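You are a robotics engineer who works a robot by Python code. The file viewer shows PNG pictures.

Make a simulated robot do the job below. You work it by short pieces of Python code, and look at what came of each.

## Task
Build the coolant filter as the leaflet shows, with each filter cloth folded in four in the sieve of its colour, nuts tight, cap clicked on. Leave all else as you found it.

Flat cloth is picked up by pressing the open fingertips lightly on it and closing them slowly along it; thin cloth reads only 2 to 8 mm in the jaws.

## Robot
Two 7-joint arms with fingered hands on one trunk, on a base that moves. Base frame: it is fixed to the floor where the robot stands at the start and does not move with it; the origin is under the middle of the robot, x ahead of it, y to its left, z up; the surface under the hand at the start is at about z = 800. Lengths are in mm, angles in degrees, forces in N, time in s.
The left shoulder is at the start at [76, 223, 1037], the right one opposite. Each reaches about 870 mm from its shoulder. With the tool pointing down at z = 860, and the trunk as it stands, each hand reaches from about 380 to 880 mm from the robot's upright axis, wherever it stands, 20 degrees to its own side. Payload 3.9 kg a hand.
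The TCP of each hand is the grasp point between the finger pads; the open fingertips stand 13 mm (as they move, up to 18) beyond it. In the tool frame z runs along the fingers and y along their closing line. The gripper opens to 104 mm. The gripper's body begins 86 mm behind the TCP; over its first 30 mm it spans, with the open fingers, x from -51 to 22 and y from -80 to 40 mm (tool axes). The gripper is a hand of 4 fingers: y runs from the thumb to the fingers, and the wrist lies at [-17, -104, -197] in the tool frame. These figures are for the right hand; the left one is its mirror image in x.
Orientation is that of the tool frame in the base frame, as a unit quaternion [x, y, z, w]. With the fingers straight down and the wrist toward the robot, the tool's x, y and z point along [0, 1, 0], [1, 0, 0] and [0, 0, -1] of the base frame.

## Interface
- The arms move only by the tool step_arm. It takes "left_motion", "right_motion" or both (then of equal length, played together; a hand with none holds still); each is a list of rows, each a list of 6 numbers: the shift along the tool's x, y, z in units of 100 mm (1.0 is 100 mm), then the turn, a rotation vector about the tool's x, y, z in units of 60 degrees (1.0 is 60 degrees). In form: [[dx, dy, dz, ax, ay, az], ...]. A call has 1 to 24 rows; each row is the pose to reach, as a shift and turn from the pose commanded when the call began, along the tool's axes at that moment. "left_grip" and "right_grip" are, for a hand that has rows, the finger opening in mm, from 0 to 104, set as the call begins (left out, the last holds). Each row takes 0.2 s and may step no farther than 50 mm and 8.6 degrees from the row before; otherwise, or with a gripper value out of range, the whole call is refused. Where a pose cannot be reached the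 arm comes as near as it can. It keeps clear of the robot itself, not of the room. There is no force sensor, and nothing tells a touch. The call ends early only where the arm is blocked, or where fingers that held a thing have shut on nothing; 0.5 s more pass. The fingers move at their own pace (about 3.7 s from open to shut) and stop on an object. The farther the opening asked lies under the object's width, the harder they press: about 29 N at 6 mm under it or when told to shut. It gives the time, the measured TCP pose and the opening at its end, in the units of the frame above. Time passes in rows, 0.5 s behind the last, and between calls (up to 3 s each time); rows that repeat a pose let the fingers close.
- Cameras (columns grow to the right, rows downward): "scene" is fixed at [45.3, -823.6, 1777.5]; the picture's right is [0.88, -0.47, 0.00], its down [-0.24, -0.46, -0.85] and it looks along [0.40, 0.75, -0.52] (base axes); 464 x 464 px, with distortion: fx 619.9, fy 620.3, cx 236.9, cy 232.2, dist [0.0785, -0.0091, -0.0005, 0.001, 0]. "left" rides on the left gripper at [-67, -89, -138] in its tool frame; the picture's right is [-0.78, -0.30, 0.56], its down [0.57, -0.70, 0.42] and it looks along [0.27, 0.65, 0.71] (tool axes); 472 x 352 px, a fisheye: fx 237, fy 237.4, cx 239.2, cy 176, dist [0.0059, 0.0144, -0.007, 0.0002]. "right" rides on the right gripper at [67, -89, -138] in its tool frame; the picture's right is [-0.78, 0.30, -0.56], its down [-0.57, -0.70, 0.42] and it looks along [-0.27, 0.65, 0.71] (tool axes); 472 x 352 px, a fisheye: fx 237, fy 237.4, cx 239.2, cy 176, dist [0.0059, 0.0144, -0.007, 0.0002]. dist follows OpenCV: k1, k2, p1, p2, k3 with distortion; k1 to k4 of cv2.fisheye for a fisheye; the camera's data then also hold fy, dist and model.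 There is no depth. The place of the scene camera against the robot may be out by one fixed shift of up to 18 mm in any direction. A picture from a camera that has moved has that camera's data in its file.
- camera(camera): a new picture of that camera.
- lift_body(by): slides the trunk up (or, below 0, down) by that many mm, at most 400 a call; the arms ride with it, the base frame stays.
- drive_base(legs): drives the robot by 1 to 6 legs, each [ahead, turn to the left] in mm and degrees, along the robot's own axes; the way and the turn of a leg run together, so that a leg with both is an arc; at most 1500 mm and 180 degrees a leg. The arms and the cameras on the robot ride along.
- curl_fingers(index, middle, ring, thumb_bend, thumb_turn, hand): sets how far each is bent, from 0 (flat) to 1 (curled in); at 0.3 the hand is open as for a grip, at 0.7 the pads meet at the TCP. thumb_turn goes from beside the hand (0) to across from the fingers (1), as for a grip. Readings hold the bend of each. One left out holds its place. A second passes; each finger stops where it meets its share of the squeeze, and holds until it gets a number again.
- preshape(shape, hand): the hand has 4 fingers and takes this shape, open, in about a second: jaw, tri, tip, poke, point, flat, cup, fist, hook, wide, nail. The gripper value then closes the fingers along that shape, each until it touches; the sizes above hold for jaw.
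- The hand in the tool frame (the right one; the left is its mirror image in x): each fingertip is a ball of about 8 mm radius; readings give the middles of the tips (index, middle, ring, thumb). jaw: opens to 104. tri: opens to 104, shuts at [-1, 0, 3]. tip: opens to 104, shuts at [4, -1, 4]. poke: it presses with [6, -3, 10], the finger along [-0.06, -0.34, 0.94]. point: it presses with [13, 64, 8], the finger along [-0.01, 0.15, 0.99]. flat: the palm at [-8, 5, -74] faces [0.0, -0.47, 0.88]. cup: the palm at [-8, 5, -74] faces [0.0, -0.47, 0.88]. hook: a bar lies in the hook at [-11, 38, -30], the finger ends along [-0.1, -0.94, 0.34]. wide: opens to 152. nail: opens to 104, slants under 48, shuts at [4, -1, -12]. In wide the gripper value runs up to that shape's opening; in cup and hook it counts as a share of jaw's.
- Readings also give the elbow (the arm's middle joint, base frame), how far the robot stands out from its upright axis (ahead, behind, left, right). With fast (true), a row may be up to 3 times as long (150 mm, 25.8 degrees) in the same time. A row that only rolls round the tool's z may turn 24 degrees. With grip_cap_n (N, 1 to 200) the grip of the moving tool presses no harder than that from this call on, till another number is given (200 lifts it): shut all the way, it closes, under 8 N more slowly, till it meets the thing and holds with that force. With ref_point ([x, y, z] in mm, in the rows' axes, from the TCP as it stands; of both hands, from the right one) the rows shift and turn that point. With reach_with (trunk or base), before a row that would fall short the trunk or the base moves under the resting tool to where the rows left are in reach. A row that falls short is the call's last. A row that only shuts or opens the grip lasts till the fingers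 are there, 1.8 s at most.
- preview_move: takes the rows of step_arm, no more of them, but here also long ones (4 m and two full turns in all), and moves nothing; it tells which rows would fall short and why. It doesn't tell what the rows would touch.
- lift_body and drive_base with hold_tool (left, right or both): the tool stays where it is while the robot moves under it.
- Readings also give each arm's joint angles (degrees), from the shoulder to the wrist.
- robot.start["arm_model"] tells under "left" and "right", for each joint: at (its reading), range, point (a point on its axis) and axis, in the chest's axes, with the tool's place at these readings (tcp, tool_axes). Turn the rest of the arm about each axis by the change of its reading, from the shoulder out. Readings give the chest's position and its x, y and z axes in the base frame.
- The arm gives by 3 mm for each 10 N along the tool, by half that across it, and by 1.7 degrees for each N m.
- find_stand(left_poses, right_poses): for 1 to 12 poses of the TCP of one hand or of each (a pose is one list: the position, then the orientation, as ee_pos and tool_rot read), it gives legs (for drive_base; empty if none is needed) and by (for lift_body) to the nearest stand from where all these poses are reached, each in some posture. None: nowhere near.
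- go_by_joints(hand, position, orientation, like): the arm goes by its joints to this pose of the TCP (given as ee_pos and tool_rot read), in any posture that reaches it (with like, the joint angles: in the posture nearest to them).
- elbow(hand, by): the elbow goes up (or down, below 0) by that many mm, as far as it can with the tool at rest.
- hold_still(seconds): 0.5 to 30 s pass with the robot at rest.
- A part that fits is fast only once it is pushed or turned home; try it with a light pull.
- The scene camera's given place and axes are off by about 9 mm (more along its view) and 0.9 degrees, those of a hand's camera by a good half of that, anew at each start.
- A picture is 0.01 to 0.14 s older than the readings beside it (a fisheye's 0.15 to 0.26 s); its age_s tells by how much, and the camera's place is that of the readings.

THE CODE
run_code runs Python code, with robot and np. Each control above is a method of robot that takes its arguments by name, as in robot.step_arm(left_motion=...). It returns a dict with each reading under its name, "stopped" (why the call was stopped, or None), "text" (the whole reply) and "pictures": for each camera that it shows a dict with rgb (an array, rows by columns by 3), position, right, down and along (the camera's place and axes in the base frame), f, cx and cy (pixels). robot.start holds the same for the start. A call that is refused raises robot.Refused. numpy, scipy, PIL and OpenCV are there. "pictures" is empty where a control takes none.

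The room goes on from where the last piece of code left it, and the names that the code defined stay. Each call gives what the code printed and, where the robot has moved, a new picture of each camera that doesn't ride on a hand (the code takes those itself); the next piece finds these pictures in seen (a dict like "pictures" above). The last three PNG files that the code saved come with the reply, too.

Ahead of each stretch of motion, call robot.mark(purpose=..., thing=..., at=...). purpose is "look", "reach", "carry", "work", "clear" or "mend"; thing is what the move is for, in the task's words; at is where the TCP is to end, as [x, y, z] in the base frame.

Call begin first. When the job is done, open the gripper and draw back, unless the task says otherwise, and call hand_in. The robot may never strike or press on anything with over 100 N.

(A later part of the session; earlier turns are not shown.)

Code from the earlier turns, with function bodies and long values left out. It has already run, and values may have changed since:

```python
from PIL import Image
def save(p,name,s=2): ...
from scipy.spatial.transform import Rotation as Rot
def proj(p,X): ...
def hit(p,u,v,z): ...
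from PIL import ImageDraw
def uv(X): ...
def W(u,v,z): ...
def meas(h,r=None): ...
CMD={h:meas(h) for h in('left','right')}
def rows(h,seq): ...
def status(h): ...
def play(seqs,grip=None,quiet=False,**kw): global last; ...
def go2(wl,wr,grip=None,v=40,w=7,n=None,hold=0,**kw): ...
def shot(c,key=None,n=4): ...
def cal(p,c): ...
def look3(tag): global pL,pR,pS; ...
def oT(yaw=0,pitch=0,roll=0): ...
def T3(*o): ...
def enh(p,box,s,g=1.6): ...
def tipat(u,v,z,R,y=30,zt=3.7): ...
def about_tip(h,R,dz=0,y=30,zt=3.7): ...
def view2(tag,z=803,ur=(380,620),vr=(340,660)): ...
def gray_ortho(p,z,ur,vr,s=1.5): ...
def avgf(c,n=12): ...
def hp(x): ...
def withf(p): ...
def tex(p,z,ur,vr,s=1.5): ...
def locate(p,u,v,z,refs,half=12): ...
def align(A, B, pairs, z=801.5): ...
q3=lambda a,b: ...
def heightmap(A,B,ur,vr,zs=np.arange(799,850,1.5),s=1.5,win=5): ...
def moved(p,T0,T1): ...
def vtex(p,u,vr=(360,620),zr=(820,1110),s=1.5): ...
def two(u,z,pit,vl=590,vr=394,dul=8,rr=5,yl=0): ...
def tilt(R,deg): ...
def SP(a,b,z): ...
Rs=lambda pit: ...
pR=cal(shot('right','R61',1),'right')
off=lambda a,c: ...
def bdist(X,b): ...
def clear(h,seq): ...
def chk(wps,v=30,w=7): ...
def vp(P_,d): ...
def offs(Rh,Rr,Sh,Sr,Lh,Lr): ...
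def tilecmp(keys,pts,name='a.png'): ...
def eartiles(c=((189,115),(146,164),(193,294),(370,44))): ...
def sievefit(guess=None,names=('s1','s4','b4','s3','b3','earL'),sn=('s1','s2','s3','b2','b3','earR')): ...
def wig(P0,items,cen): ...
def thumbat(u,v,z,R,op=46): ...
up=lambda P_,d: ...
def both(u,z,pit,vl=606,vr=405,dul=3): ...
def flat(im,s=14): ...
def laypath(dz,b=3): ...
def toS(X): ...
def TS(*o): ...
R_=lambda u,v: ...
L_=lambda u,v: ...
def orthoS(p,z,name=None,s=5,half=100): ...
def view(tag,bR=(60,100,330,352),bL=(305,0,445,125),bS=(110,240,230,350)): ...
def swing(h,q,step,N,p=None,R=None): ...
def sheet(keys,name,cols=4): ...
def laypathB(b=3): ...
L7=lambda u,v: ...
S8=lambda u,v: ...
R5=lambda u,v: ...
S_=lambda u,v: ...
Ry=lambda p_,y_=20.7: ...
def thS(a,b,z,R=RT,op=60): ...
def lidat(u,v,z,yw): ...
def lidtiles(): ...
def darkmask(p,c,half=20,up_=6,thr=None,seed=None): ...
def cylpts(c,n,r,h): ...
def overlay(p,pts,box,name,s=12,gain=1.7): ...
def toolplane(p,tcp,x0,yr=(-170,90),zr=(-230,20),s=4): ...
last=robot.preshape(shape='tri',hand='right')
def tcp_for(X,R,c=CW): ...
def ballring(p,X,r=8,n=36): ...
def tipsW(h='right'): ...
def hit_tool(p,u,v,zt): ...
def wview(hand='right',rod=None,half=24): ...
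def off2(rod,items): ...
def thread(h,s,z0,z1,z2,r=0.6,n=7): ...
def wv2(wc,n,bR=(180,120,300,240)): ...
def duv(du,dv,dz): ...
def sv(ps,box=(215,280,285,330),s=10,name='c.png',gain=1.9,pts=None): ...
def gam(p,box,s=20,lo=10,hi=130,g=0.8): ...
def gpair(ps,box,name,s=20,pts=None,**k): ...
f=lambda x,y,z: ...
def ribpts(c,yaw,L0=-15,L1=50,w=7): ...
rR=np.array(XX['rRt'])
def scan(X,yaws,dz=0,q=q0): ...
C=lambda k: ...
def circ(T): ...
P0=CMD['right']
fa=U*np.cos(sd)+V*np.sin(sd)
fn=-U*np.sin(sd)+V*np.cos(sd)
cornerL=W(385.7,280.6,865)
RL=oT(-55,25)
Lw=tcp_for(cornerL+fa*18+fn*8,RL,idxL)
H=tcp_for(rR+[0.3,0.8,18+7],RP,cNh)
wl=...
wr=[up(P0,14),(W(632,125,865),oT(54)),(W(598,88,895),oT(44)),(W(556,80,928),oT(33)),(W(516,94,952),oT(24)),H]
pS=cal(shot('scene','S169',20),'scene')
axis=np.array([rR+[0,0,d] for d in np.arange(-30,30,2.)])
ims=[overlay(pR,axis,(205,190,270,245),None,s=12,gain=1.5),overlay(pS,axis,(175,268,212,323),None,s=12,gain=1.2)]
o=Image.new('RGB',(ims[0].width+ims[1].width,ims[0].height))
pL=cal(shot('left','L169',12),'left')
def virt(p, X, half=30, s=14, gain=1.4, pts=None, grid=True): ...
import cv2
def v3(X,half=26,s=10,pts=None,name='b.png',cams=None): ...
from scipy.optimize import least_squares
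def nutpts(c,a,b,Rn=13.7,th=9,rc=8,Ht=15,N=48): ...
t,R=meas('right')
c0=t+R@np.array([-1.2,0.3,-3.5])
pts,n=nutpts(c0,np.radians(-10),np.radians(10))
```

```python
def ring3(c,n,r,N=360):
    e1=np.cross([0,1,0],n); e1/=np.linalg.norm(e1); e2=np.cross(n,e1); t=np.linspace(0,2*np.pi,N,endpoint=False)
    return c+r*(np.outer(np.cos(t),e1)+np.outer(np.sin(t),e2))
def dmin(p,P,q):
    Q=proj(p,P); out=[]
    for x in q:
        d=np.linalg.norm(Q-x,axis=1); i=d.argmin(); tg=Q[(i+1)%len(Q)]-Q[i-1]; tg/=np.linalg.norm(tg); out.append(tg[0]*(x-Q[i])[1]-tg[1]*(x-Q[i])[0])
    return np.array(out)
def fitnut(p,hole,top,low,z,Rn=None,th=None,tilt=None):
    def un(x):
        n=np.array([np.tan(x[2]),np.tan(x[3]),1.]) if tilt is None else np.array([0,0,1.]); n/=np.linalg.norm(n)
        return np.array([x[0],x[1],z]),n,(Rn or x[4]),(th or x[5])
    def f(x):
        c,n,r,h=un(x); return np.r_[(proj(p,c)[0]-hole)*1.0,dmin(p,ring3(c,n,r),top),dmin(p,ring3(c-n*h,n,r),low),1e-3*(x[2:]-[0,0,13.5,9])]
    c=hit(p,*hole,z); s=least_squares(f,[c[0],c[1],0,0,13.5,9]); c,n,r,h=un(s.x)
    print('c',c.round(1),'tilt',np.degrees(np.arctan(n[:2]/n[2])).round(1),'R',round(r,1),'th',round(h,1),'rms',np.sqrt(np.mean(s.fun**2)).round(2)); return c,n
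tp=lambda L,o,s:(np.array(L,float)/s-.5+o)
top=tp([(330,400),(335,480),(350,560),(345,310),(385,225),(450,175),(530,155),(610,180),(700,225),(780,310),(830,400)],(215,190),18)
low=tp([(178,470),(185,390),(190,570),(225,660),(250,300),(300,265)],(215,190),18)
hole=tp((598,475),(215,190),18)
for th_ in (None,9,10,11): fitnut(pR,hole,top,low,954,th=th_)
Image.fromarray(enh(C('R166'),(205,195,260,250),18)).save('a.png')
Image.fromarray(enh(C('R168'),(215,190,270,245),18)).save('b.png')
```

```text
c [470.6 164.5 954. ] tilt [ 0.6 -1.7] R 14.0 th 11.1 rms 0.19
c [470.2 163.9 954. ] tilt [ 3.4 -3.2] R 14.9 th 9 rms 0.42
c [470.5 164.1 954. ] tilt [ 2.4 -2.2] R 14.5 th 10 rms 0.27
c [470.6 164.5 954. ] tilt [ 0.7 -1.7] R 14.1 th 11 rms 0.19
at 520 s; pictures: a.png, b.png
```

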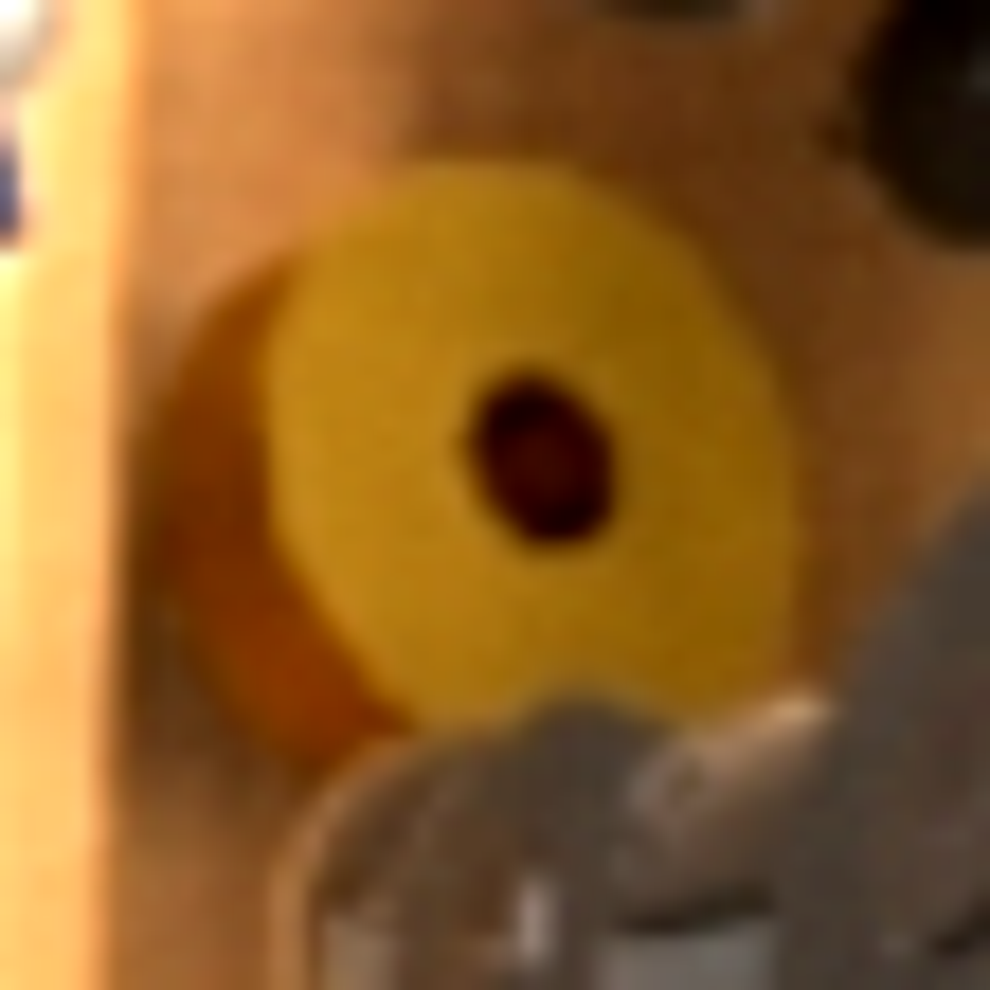

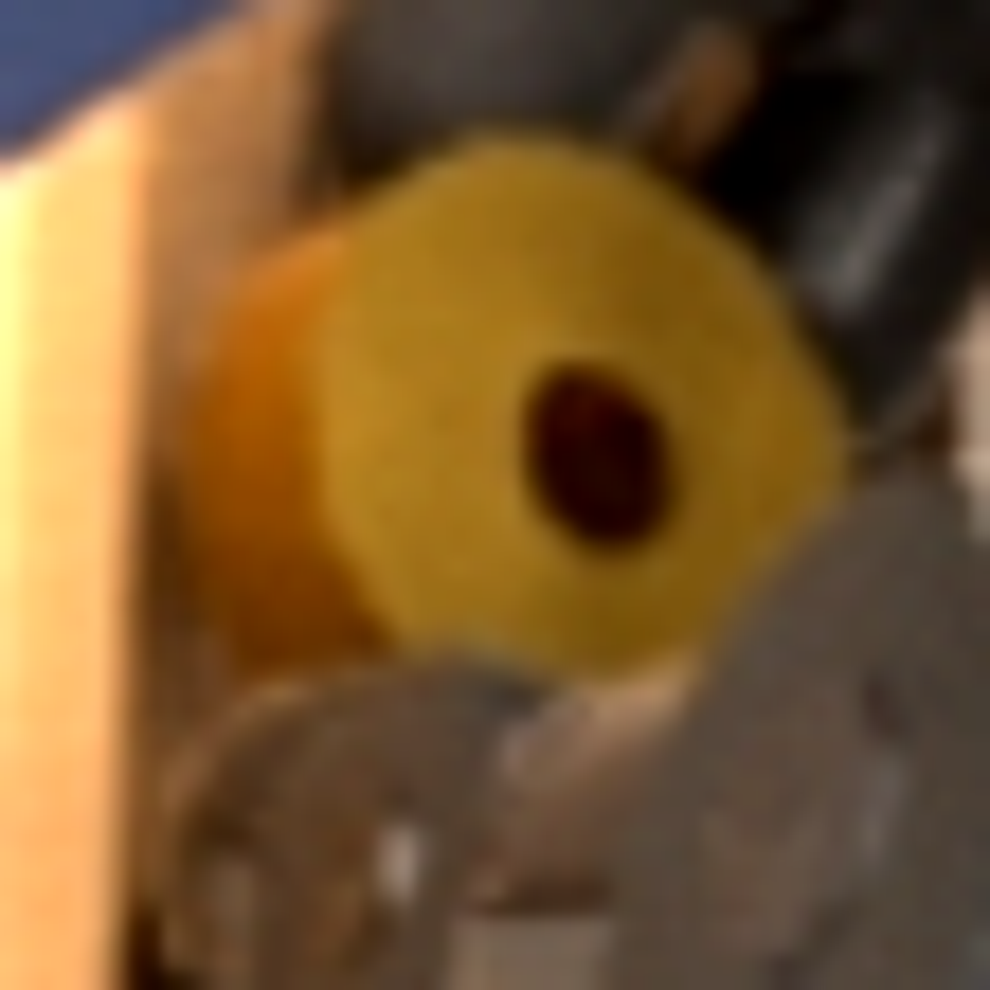

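```python
P0=CMD['right']; L0=CMD['left']
tl,Rl=meas('left'); errL=tl-L0[0]
Lw2=(Lw[0]-errL*[1,1,0]+fn*0.5,RL)
robot.mark(purpose='carry',thing='nut',at=[float(x) for x in P0[0]+[-2.1,-0.1,-12]])
go2([Lw2],[(P0[0]+[-2.1,-0.1,-5.5],P0[1])],v=4,hold=1)
print(last['left_fingertips']); TL=tipsW('left'); print([uv(t) for t in TL], ((TL-cornerL)@fn).round(1), ((TL-cornerL)@fa).round(1))
look3('170'); pS=cal(shot('scene','S170',16),'scene'); pL=cal(shot('left','L170',8),'left')
v3(rR+[0,0,4],half=24,s=11)
Image.fromarray(enh(pL,(140,20,330,230),5)).save('a.png')
```

```text
left p=[334.5 388.7 843.1] uv=[381.2 343.  843.1] err=[0.5 0.1 0.3] aerr=0.5 gap=96.2 q=[3.9, 41.6, -56.8, 112.1, 8.6, -17.5, 18.7] elbow=[-30.0, 753.1, 1055.9]
right p=[467.8 164.8 945.5] uv=[484.9 104.  945.5] err=[-0.4 -1.3  0.2] aerr=0.2 gap=20.7 q=[57.4, 85.1, -89.6, 120.6, 36.0, -30.0, 59.8] elbow=[158.1, -115.0, 1302.2]
[[-12.0, 54.4, 4.2], [11.2, 60.1, 3.5], [35.0, 60.2, 0.0], [-0.2, -60.3, 0.4]]
[array([401.1, 294.4, 862.1]), array([422.8, 303.9, 865. ]), array([441.5, 318.8, 868.1]), array([349.3, 387.4, 817.5])] [ 12.3  19.7  32.8 109.8] [ 16.6  39.2  59.1 -26.2]
R right= [-0.146 -0.989] elev 51.4
L right= [-0.706 -0.709] elev -1.1
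S right= [ 0.924 -0.383] elev 37.4
at 524 s; pictures: scene, b.png, a.png
```

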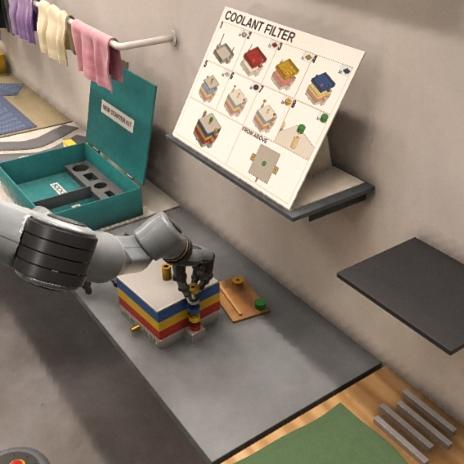

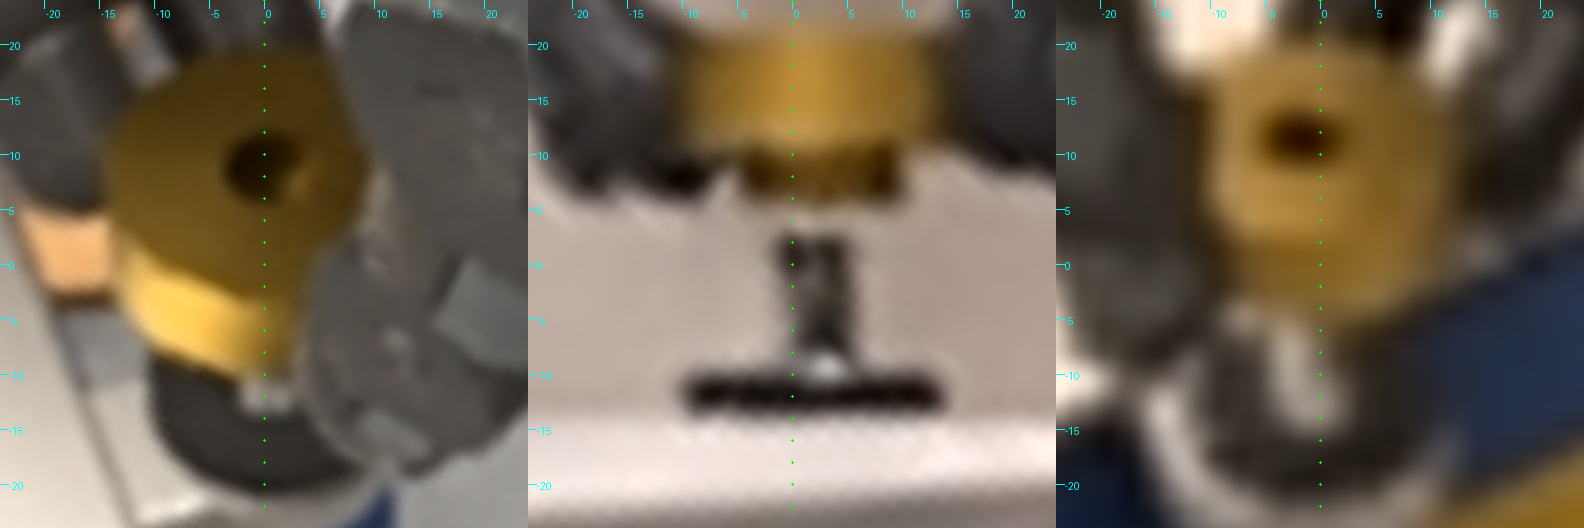

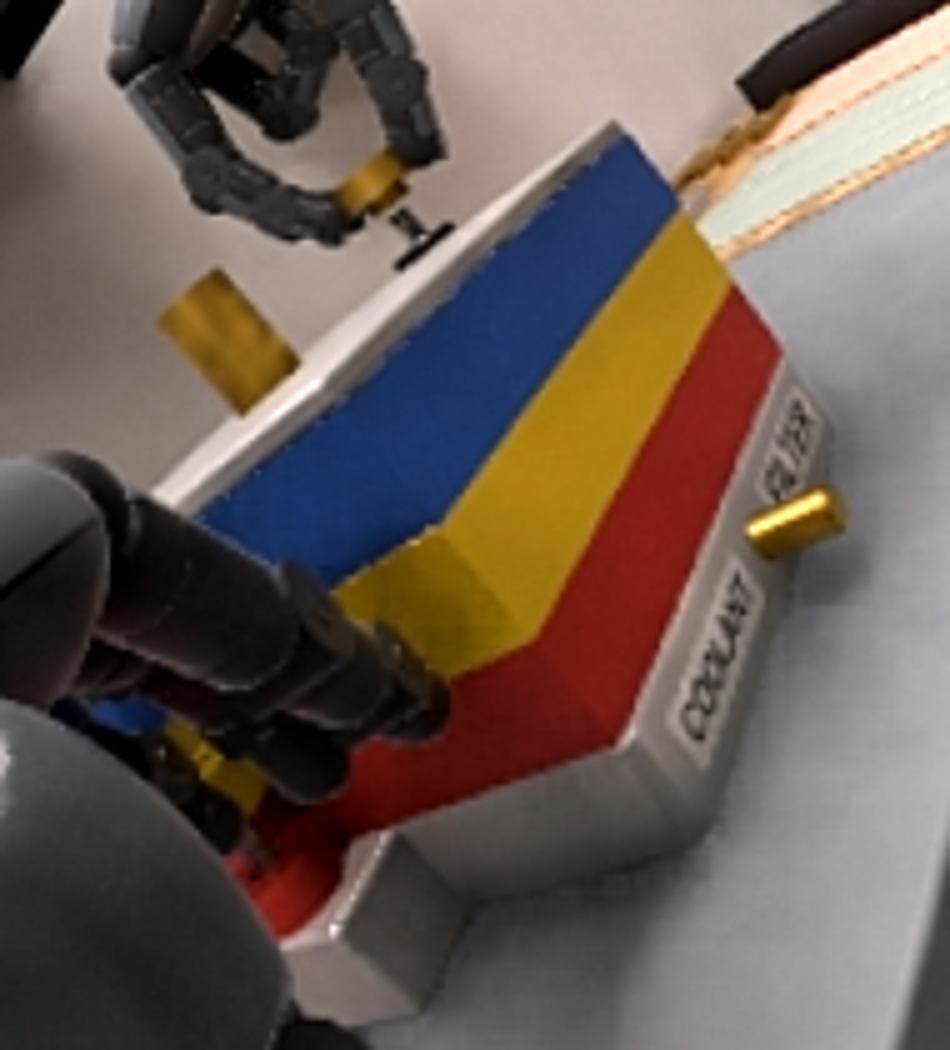

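```python
P0=CMD['right']; L0=CMD['left']
items=[(0.1,0.1,-1.5,0),(0.3,0.2,-3,0),(0.1,0.4,-4,0),(-0.1,0.1,-5,0),(0.15,0.15,-6,0),(0.15,0.15,-7,0)]
sl=[(L0[0]-fn*3.3*min(1,(k+1)/5),L0[1]) for k in range(6)]
play({'right':wig(P0,items,P0[0]),'left':sl})
print(last['right_fingertips'],last['left_fingertips'])
look3('171'); pL=cal(shot('left','L171',8),'left')
v3(rR+[0,0,2],half=24,s=11)
```

```text
right p=[468.2 165.2 938.6] uv=[485.4 104.4 938.6] err=[-0.1 -1.1  0.3] aerr=0.3 gap=20.7 q=[56.4, 84.3, -89.4, 119.8, 34.6, -29.8, 60.5] elbow=[159.8, -114.0, 1296.9]
left p=[335.5 386.2 842.4] uv=[381.9 340.4 842.4] err=[ 0.8  0.8 -0.4] aerr=0.5 gap=95.2 q=[4.0, 41.0, -56.9, 111.8, 8.5, -17.7, 18.7] elbow=[-29.1, 751.0, 1054.1]
[[7.9, 16.7, 4.0], [-11.1, 17.5, 4.5], [-29.9, -4.8, -64.8], [-0.3, -18.7, 3.4]] [[-12.7, 57.3, 3.2], [11.2, 60.1, 3.5], [35.0, 60.2, 0.0], [-0.2, -60.3, 0.4]]
R right= [-0.152 -0.988] elev 50.5
L right= [-0.704 -0.711] elev -0.9
S right= [ 0.924 -0.383] elev 37.4
at 528 s; pictures: scene, b.png
```

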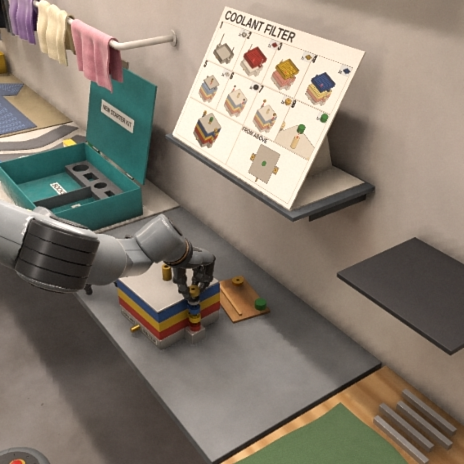

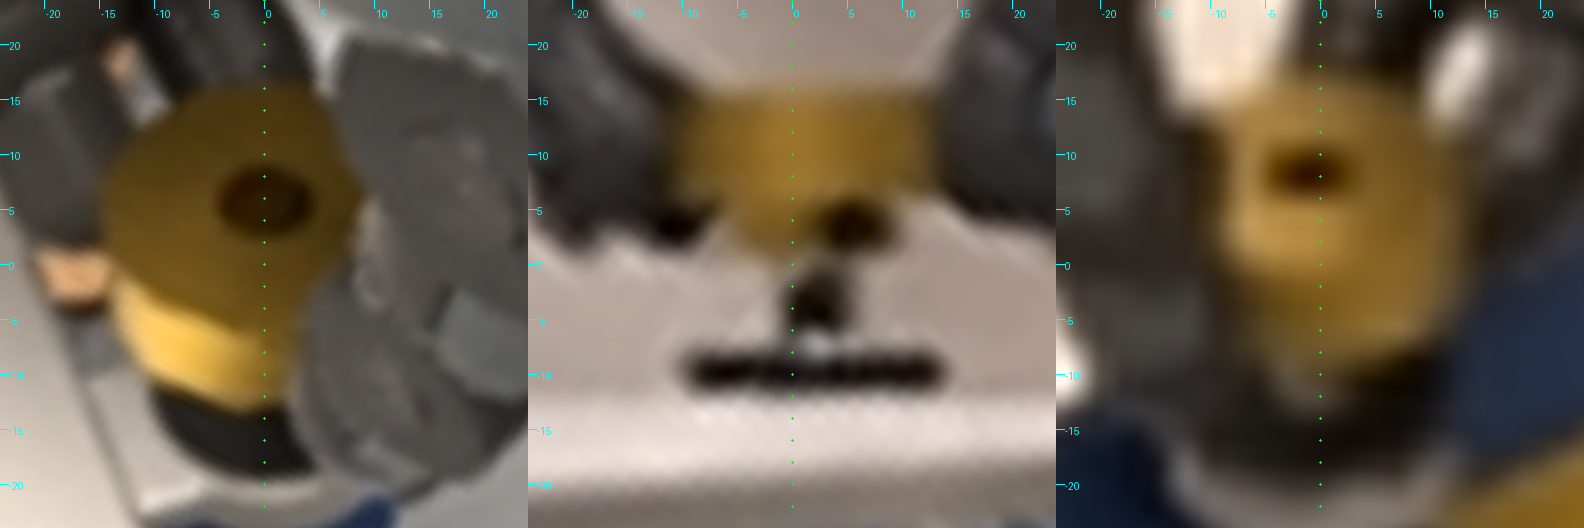

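```python
P0=CMD['right']
play({'right':[up(P0,d) for d in (-1.5,-3,-4.2,-5)]})
print(last['right_fingertips'],last['left_fingertips'])
look3('172'); pL=cal(shot('left','L172',8),'left')
v3(rR+[0,0,0],half=24,s=11)
```

```text
right p=[468.5 165.  933.2] uv=[485.7 104.1 933.2] err=[ 0.2 -1.3 -0.1] aerr=0.3 gap=20.7 q=[55.6, 83.6, -89.2, 119.0, 33.6, -29.5, 61.0] elbow=[161.0, -114.0, 1293.1]
[[7.9, 16.7, 4.0], [-11.1, 17.5, 4.5], [-29.9, -4.8, -64.8], [-0.3, -19.6, 2.6]] [[-11.4, 58.6, 1.4], [11.2, 60.1, 3.5], [35.0, 60.2, 0.0], [-0.2, -60.3, 0.4]]
R right= [-0.15  -0.989] elev 49.9
L right= [-0.704 -0.711] elev -0.6
S right= [ 0.924 -0.383] elev 37.5
at 529 s; pictures: scene, b.png
```

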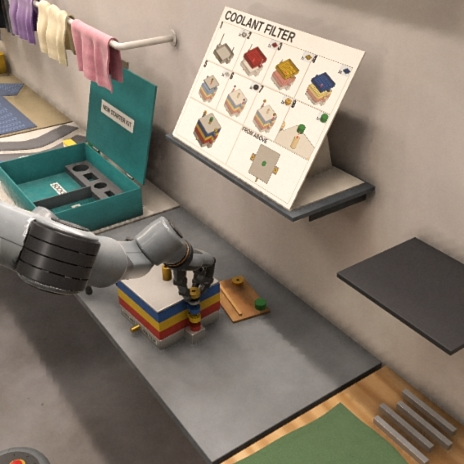

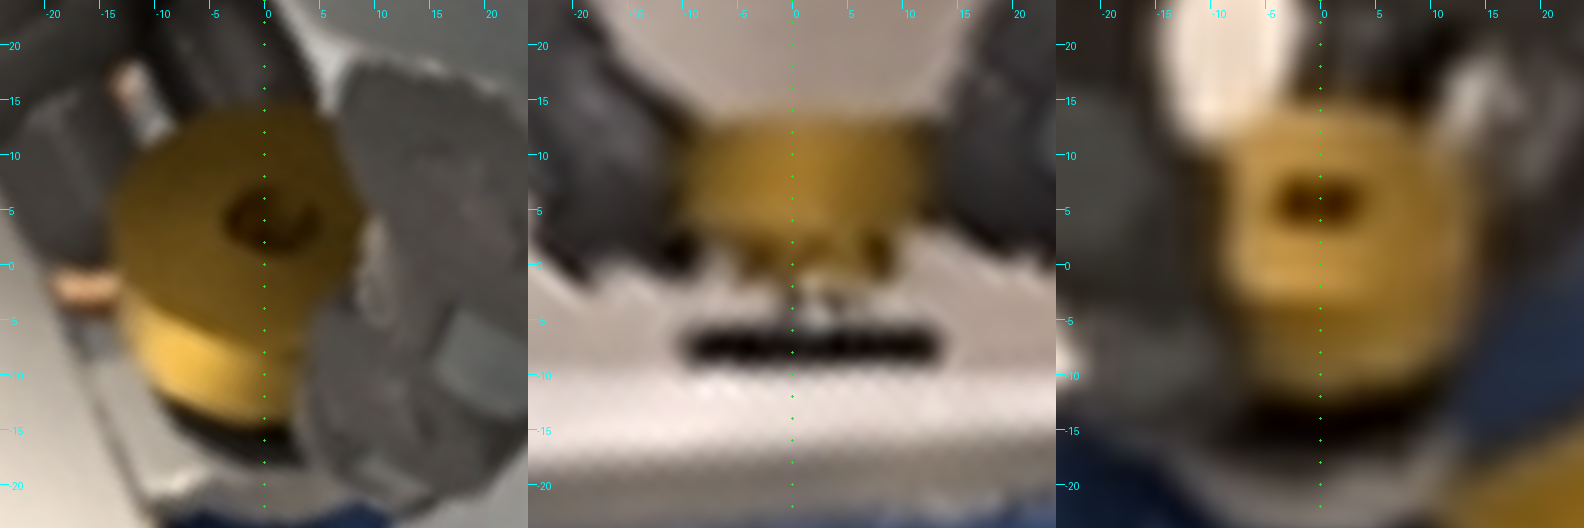

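```python
P0=CMD['right']
play({'right':[up(P0,d) for d in (-1.3,-2.6,-3.6,-4.2)]})
print(last['right_fingertips'],last['left_fingertips'])
look3('173'); pL=cal(shot('left','L173',8),'left')
v3(rR+[0,0,0],half=24,s=11)
print([l for l in last['text'].split('\n') if 'allow' in l])
```

```text
right p=[468.6 165.2 932.4] uv=[485.8 104.3 932.4] err=[ 0.3 -1.1  3.3] aerr=0.4 gap=21.1 q=[55.3, 83.4, -89.1, 118.8, 33.1, -29.4, 61.2] elbow=[161.0, -114.0, 1292.2]
[[7.9, 16.7, 4.0], [-10.9, 16.8, 4.0], [-29.9, -4.8, -64.8], [-0.3, -19.6, 2.6]] [[-11.7, 56.3, 2.7], [11.2, 60.1, 3.5], [35.0, 60.2, 0.0], [-0.2, -60.3, 0.4]]
R right= [-0.152 -0.988] elev 49.6
L right= [-0.702 -0.712] elev -0.4
S right= [ 0.924 -0.383] elev 37.5
["right joints allow a turn about the tool's z of: [130.0, -20.0]"]
at 531 s; pictures: scene, b.png
```

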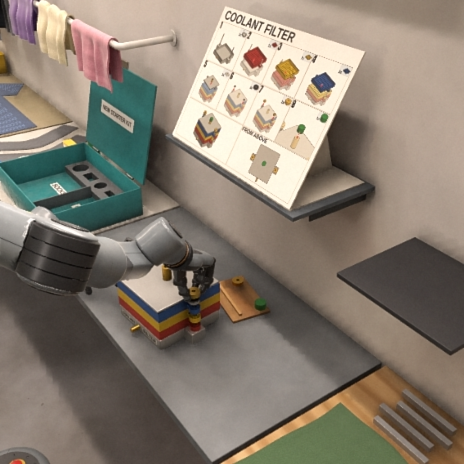

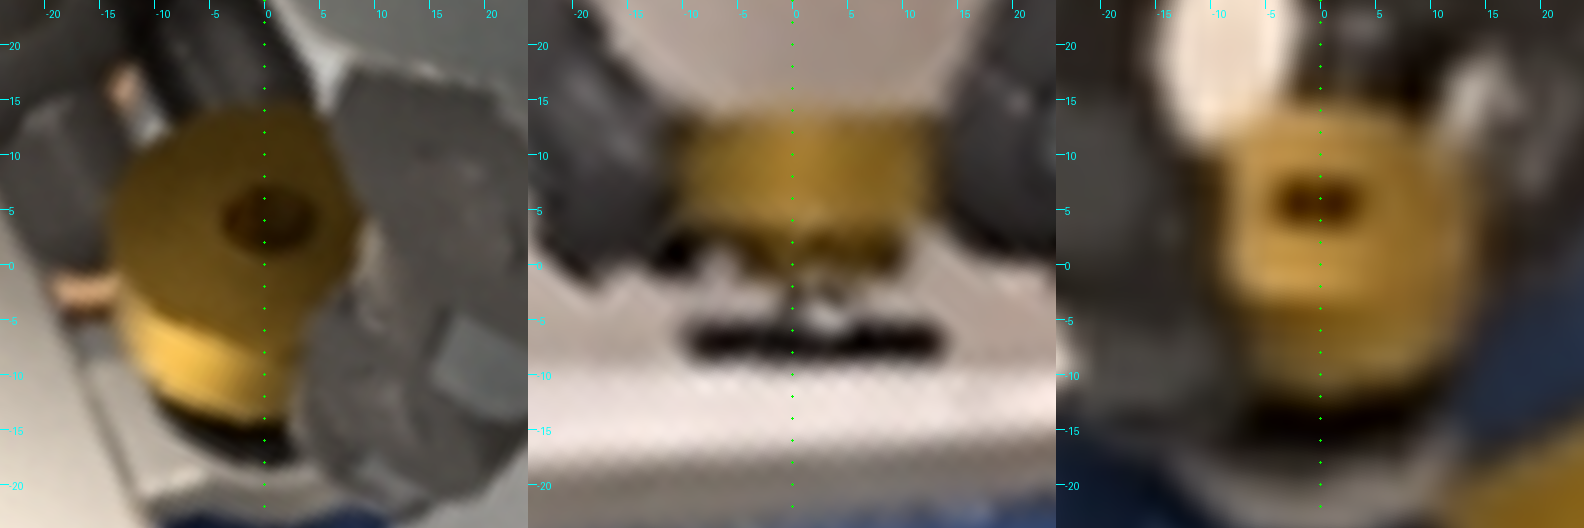

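```python
def stroke(h,dyaw,cen,dz0=0,dz1=0,step=8.3,ease=True):
    P0=CMD[h]; N=int(np.ceil(abs(dyaw)/step))+(1 if ease else 0)
    if ease: w=np.r_[0.5,np.ones(N-2),0.5]
    else: w=np.ones(N)
    f=np.cumsum(w)/w.sum()
    return wig(P0,[(0,0,dz0*min(1,(k+1)/2)+(dz1-dz0)*x,dyaw*x) for k,x in enumerate(f)],cen)
cen=CMD['right'][0]+CMD['right'][1]@np.array([-1.5,0.2,0]); print(uv(cen))
seq=stroke('right',-120,cen,1.5,0.5)
print(robot.preview_move(right_motion=rows('right',seq))['text'])
robot.mark(purpose='work',thing='nut',at=[float(x) for x in seq[-1][0]])
play({'right':seq},{'right':0},grip_cap_n=200)
print(status('left')); print(last['right_fingertips'],last['left_fingertips'])
look3('174'); pL=cal(shot('left','L174',8),'left')
v3(rR+[0,0,0],half=24,s=11)
print([l for l in last['text'].split('\n') if 'allow' in l])
```

```text
[486.4 104.1 929.1]
every row is in reach
right fingertips at the last pose, as now bent (base frame): [[477.0, 147.0, 925.0], [458.0, 148.0, 925.0], [440.0, 171.0, 994.0], [471.0, 184.0, 926.0]]
right p=[470.  164.4 932.2] uv=[487.1 103.3 932.2] err=[-0.7 -0.8  2.6] aerr=0.5 gap=18.7 q=[50.7, 47.5, -67.0, 99.4, 51.5, -115.1, 156.7] elbow=[242.0, -3.0, 1181.2]
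left p=[334.6 386.1 843.3] uv=[380.9 340.5 843.3] err=[-0.1  0.7  0.5] aerr=0.5 gap=101.3 q=[3.8, 40.9, -56.9, 111.7, 8.4, -17.6, 18.6] elbow=[-29.8, 750.1, 1055.2]
[[7.9, 16.7, 4.0], [-10.9, 17.2, 3.0], [-29.9, -4.8, -64.8], [0.6, -20.0, 2.0]] [[-12.0, 57.7, 3.6], [11.2, 60.1, 3.5], [35.0, 60.2, 0.0], [-0.2, -60.3, 0.4]]
R right= [-0.798  0.603] elev 50.4
L right= [-0.702 -0.712] elev -0.5
S right= [ 0.924 -0.383] elev 37.5
["right joints allow a turn about the tool's z of: [10.0, -140.0]"]
at 534 s; pictures: scene, b.png
```

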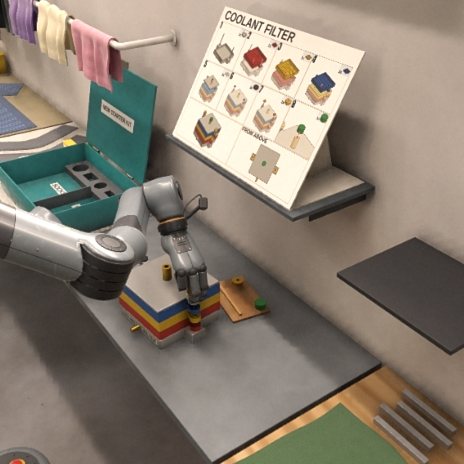

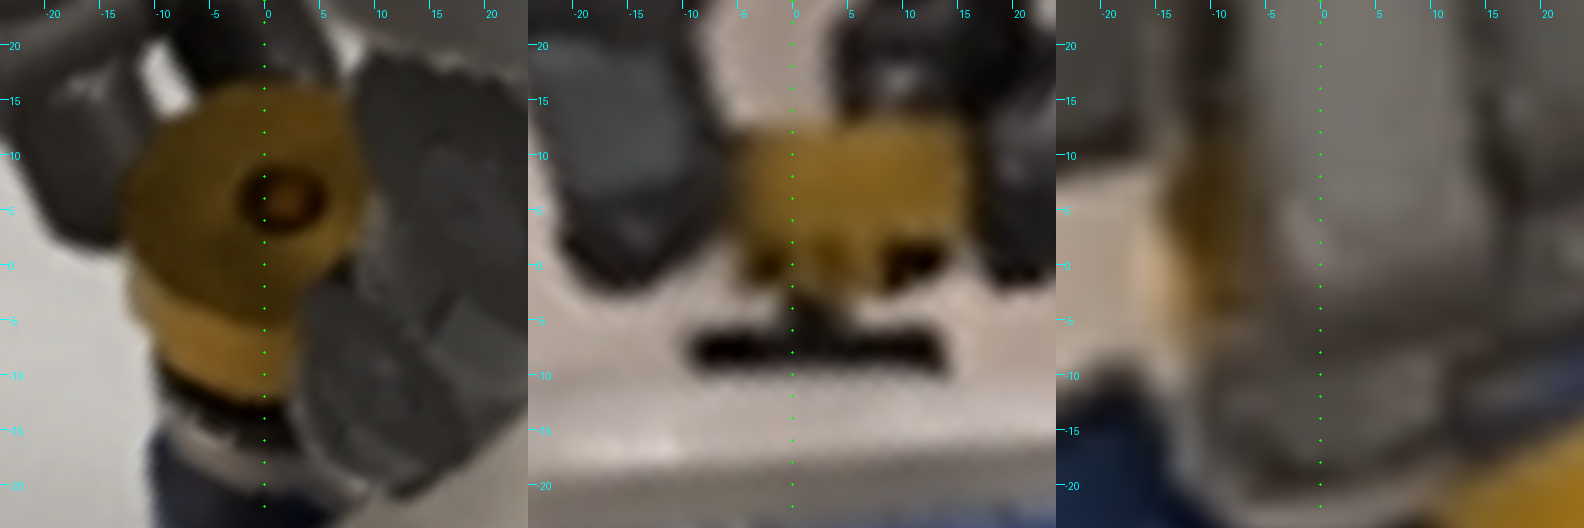

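```python
def yaw_of(R): return (np.degrees(np.arctan2(R[1,1],R[0,1]))-7.3+180)%360-180
def back(h,cen,yaw,z,gap=31):
    P0=CMD[h]; P1=(np.r_[P0[0][:2],z],P0[1])
    play({h:[P1]},{h:gap},quiet=True)
    d=yaw-yaw_of(P0[1])
    try: play({h:stroke(h,d,cen,step=21)},quiet=True)
    except robot.Refused as e:
        print('refused',str(e)[:150]); play({h:stroke(h,d,cen,step=8.4)},quiet=True)
    print('back:',status(h),last[h+'_fingertips'])
def side(ps,X,name='b.png',half=18,s=11):
    ims=[virt(p,X,half,s)[0] for p in ps]; o=Image.new('RGB',(ims[0].width*len(ims),ims[0].height))
    for k,im in enumerate(ims): o.paste(im,(k*im.width,0))
    o.save(name)
LS=[C('L173'),pL]
robot.mark(purpose='work',thing='nut',at=[float(x) for x in np.r_[cen[:2],932]])
back('right',cen,25,932.4)
look3('175'); pL=cal(shot('left','L175',8),'left'); LS.append(pL)
v3(rR+[0,0,0],half=24,s=11,name='a.png')
side(LS,rR)
```

```text
back: right p=[467.5 165.8 932.3] uv=[484.8 105.1 932.3] err=[-0.7 -0.4 -0.1] aerr=0.4 gap=32.0 q=[57.3, 83.5, -91.3, 118.0, 37.6, -25.6, 53.8] elbow=[163.0, -112.1, 1299.9] [[8.1, 22.9, 4.1], [-11.8, 24.0, 4.8], [-30.9, -6.5, -54.2], [0.3, -25.2, 3.3]]
R right= [-0.071 -0.997] elev 49.5
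L right= [-0.702 -0.712] elev -0.5
S right= [ 0.924 -0.383] elev 37.5
at 537 s; pictures: scene, a.png, b.png
```

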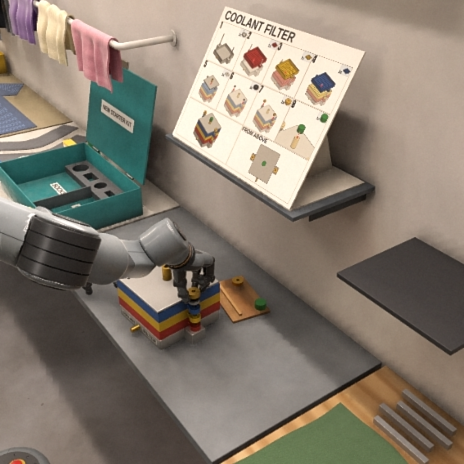

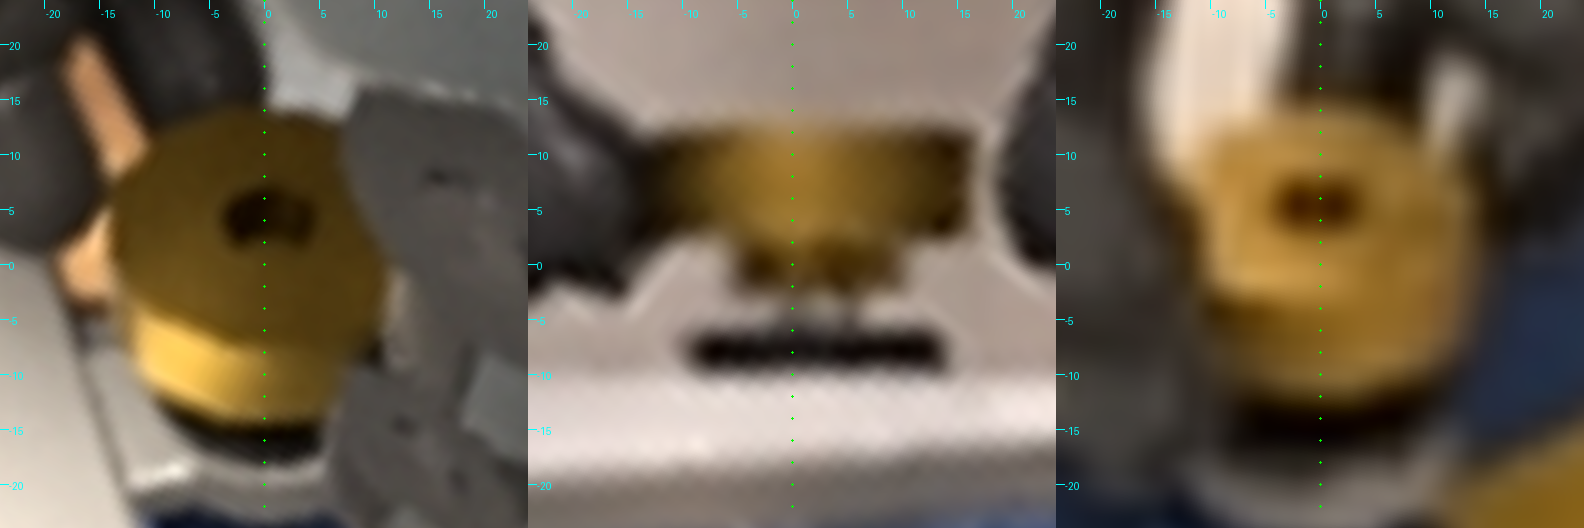

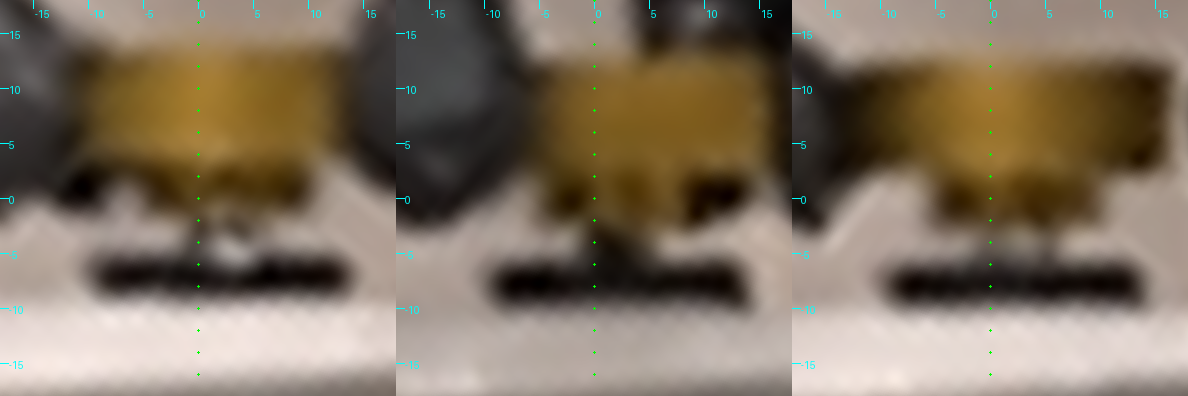

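```python
def prof(p,X,x0,x1):
    im=np.array(virt(p,X,22,10,gain=1.0,grid=False)[0]).astype(float); y=22-(np.arange(440)+.5)/10
    return y,im[:,int((x0+22)*10):int((x1+22)*10)].mean(1)
def gapL(p,X,xc=2.2):
    y,a=prof(p,X,xc-4,xc+4); b=a[:,2]; hi=np.median(b[(y>16)&(y<19)]); lo=np.median(b[(y>5)&(y<9)])
    m=(y<17)&(y>7); top=y[m][np.argmax(b[m]<(hi+lo)/2)]
    y,a=prof(p,X,xc-9,xc-5.5); y,a2=prof(p,X,xc+5.5,xc+9); g=(a+a2).mean(1); m=(y<-4)&(y>-12); w=np.clip(np.percentile(g[m],70)-g[m],0,None); wc=(w*y[m]).sum()/w.sum()
    return round(top,2),round(wc,2),round(top-wc,2)
for p in LS: print(gapL(p,rR))
def turn(h,cen,dyaw,dz0=-1.0,dz1=-1.8,step=8.4):
    play({h:[CMD[h]]},{h:0},quiet=True); print('shut',last[h+'_finger_gap'],last[h+'_fingertips'])
    play({h:stroke(h,dyaw,cen,dz0,dz1,step=step)}); print(last[h+'_fingertips'])
turn('right',cen,-125)
print(status('left'),last['left_fingertips'][0])
pL=cal(shot('left','L176',8),'left'); LS.append(pL); print(gapL(pL,rR))
side(LS[-4:],rR)
```

```text
(np.float64(13.55), np.float64(-6.92), np.float64(20.47))
(np.float64(12.05), np.float64(-7.73), np.float64(19.78))
(np.float64(12.05), np.float64(-7.78), np.float64(19.83))
shut 22.4 [[7.9, 17.9, 4.2], [-11.5, 18.4, 2.4], [-30.0, -6.6, -59.6], [-0.3, -18.9, 1.4]]
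right p=[471.3 165.  931.3] uv=[488.4 103.8 931.3] err=[ 0.6 -0.2  0.7] aerr=0.5 gap=20.4 q=[51.3, 47.3, -67.5, 98.9, 52.3, -115.2, 157.3] elbow=[243.9, -1.1, 1182.0]
[[7.9, 17.9, 4.2], [-11.4, 18.3, 3.0], [-30.0, -5.2, -63.9], [-0.2, -17.7, 1.7]]
left p=[335.6 385.3 843.2] uv=[381.8 339.5 843.2] err=[ 0.9 -0.1  0.4] aerr=0.5 gap=102.3 q=[3.9, 40.9, -56.9, 111.8, 8.4, -17.8, 18.7] elbow=[-29.1, 750.0, 1054.0] [-12.6, 55.1, 3.4]
(np.float64(10.95), np.float64(-7.67), np.float64(18.62))
at 542 s; pictures: scene, b.png
```

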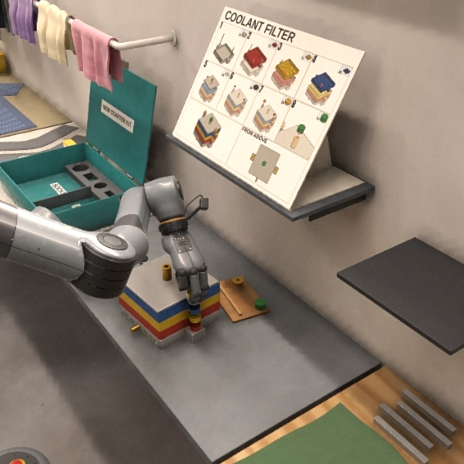

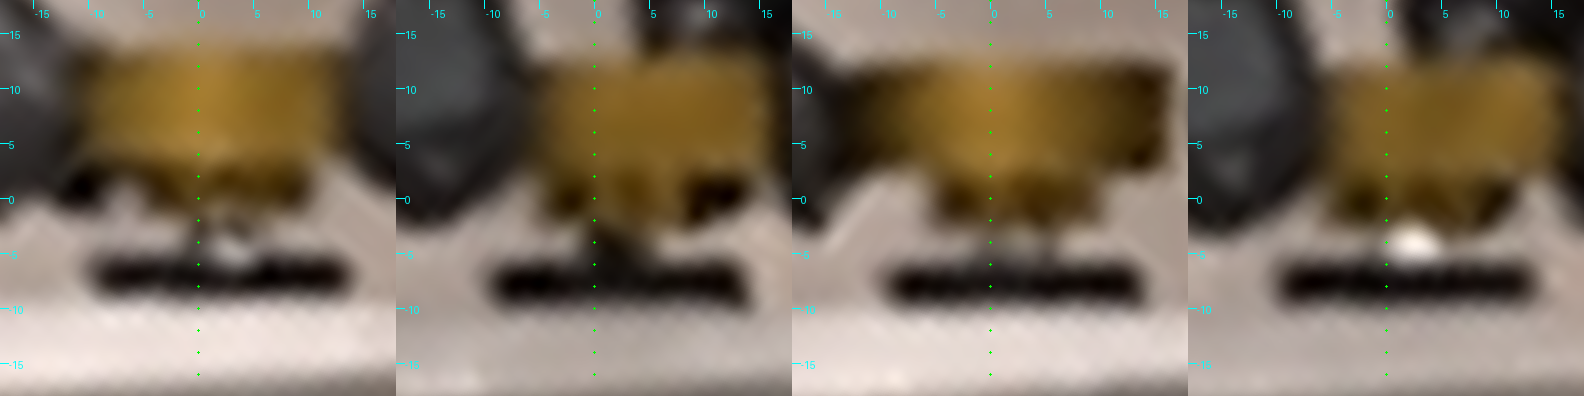

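```python
back('right',cen,25,932.0)
pL=cal(shot('left','L177',10),'left'); LS.append(pL); print(gapL(pL,rR)); pR=cal(shot('right','R177'),'right')
side([LS[0],LS[2],LS[4]],rR,s=14)
ims=[Image.fromarray(enh(C(k),(222,192,272,242),12)) for k in ('R175','R177')]
o=Image.new('RGB',(1200,600)); o.paste(ims[0],(0,0)); o.paste(ims[1],(600,0)); o.save('a.png')
```

```text
back: right p=[467.4 165.3 931.7] uv=[484.6 104.6 931.7] err=[-0.8 -0.9 -0.3] aerr=0.4 gap=32.3 q=[56.5, 83.5, -90.5, 118.0, 37.2, -25.9, 53.7] elbow=[162.1, -113.0, 1298.0] [[9.3, 23.0, 3.6], [-11.0, 23.1, 3.5], [-29.5, -7.0, -53.5], [0.2, -23.7, 2.4]]
(np.float64(12.05), np.float64(-7.4), np.float64(19.45))
at 544 s; pictures: scene, b.png, a.png
```

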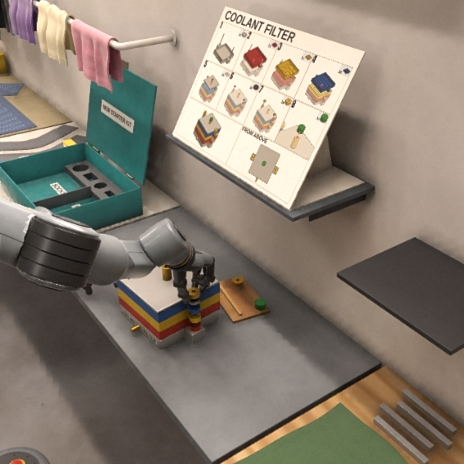

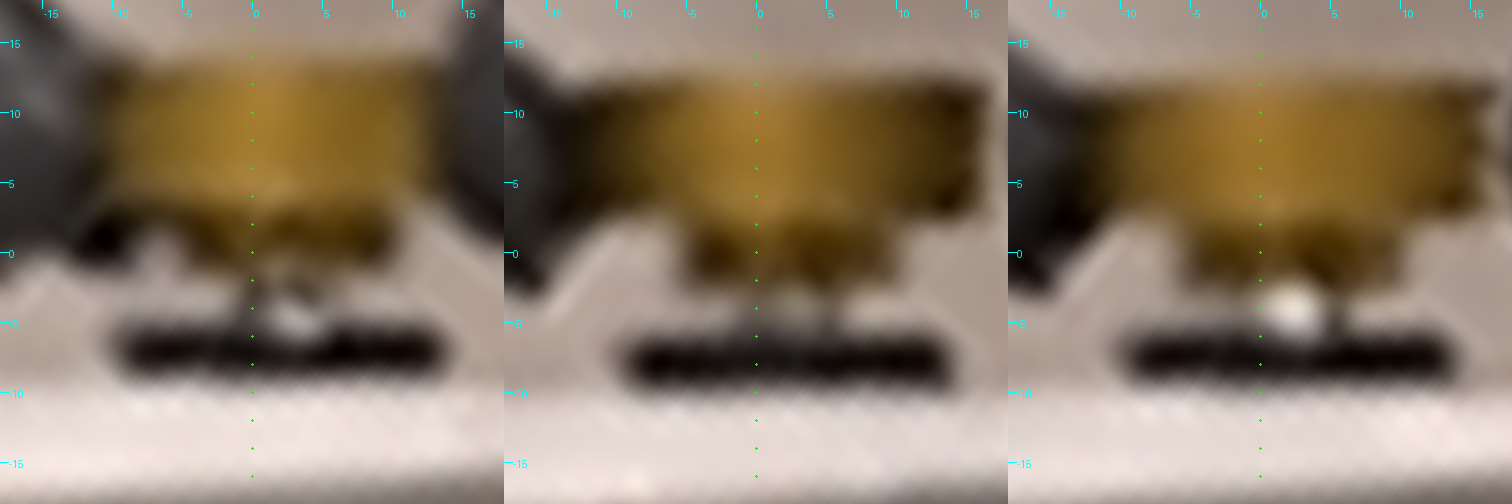

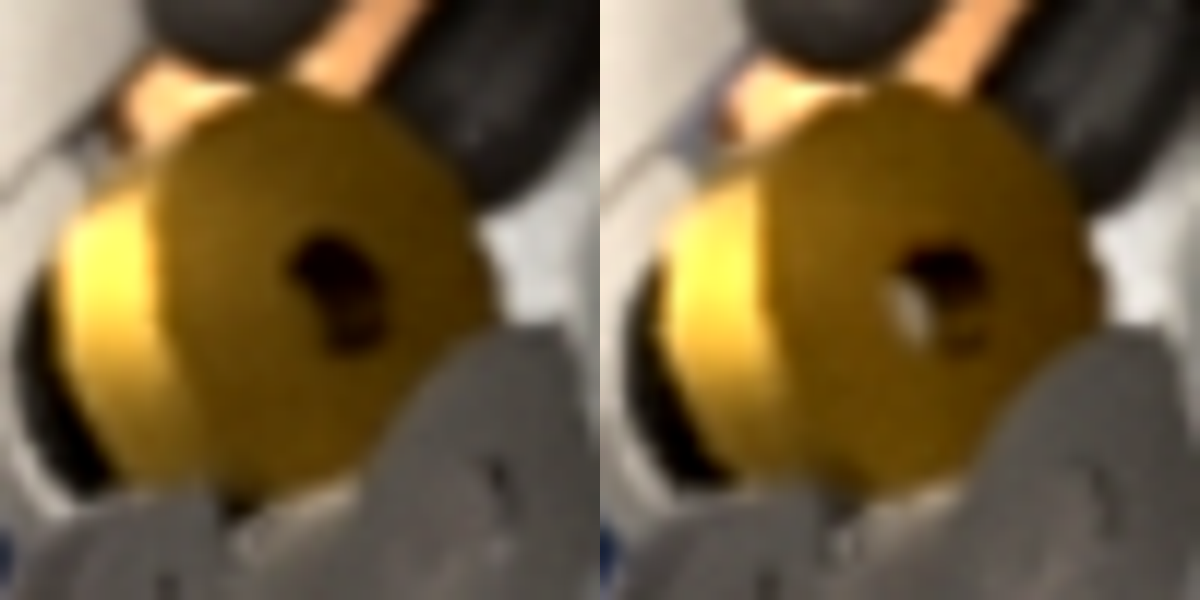

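```python
def aerrv(h):
    t,R=meas(h); return np.degrees(Rot.from_matrix(R@CMD[h][1].T).as_rotvec()).round(2)
def cycle(cen,z,X,y0=32,y1=-104,tag=None,xc=2.2):
    turn('right',cen,y1-yaw_of(CMD['right'][1]),-0.8,-1.3)
    a=aerrv('right'); print('  twist',a,'left err',(meas('left')[0]-CMD['left'][0]).round(1),last['left_fingertips'][0],'stopped',last['stopped'])
    stop=bool(last['stopped']) or a[2]>0.9
    if stop: return False
    back('right',cen,y0,z)
    p=cal(shot('left',tag,8),'left'); LS.append(p); print('  height',gapL(p,X,xc)); return True
z=932.0
for k in range(2):
    z-=0.4
    if not cycle(cen,z,rR): break
side(LS[-3:],rR,s=14)
```

```text
shut 21.1 [[8.5, 18.7, 3.3], [-10.6, 18.4, 2.9], [-30.5, -6.8, -59.8], [-1.4, -19.4, 2.2]]
right p=[470.8 164.6 930.9] uv=[487.9 103.4 930.9] err=[ 0.1 -0.5  0.2] aerr=0.4 gap=19.0 q=[52.2, 47.1, -67.6, 97.8, 55.0, -115.6, 160.8] elbow=[245.8, 1.1, 1184.1]
[[8.5, 18.7, 3.3], [-11.2, 16.6, 2.1], [-30.0, -3.7, -65.1], [0.5, -19.3, 2.5]]
  twist [-0.24 -0.22 -0.18] left err [0.9 0.  0.1] [-12.6, 55.1, 3.4] stopped None
back: right p=[467.4 165.  930.7] uv=[484.6 104.3 930.7] err=[-0.7 -1.1 -0.9] aerr=0.4 gap=30.6 q=[64.6, 83.8, -98.4, 117.0, 46.4, -20.5, 42.4] elbow=[170.1, -108.0, 1312.2] [[9.0, 24.8, 3.8], [-11.2, 23.4, 4.1], [-30.0, -6.5, -54.4], [-0.5, -24.4, 3.6]]
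  height (np.float64(11.75), np.float64(-7.43), np.float64(19.18))
shut 18.0 [[8.2, 16.6, 3.8], [-10.3, 17.3, 4.3], [-29.8, -5.6, -60.3], [-0.1, -19.7, 2.0]]
right p=[470.7 164.1 930.1] uv=[487.7 103.  930.1] err=[-0.  -1.  -0.2] aerr=0.3 gap=18.7 q=[52.0, 46.9, -67.6, 97.5, 54.7, -115.4, 160.6] elbow=[246.0, 1.1, 1183.9]
[[8.2, 16.6, 3.8], [-10.3, 17.3, 4.3], [-30.2, -4.4, -65.5], [0.8, -18.6, 2.0]]
  twist [-0.13 -0.22 -0.07] left err [ 0.7 -0.4  0.5] [-12.6, 55.1, 3.4] stopped None
back: right p=[467.8 164.7 931. ] uv=[484.9 103.9 931. ] err=[-0.3 -1.4 -0.2] aerr=0.5 gap=32.0 q=[64.7, 83.9, -98.7, 117.1, 45.9, -20.4, 42.7] elbow=[170.0, -108.0, 1312.1] [[9.2, 23.4, 4.3], [-10.8, 23.1, 3.8], [-29.8, -6.6, -53.9], [-0.1, -24.9, 3.2]]
  height (np.float64(10.85), np.float64(-7.68), np.float64(18.53))
at 561 s; pictures: scene, b.png
```

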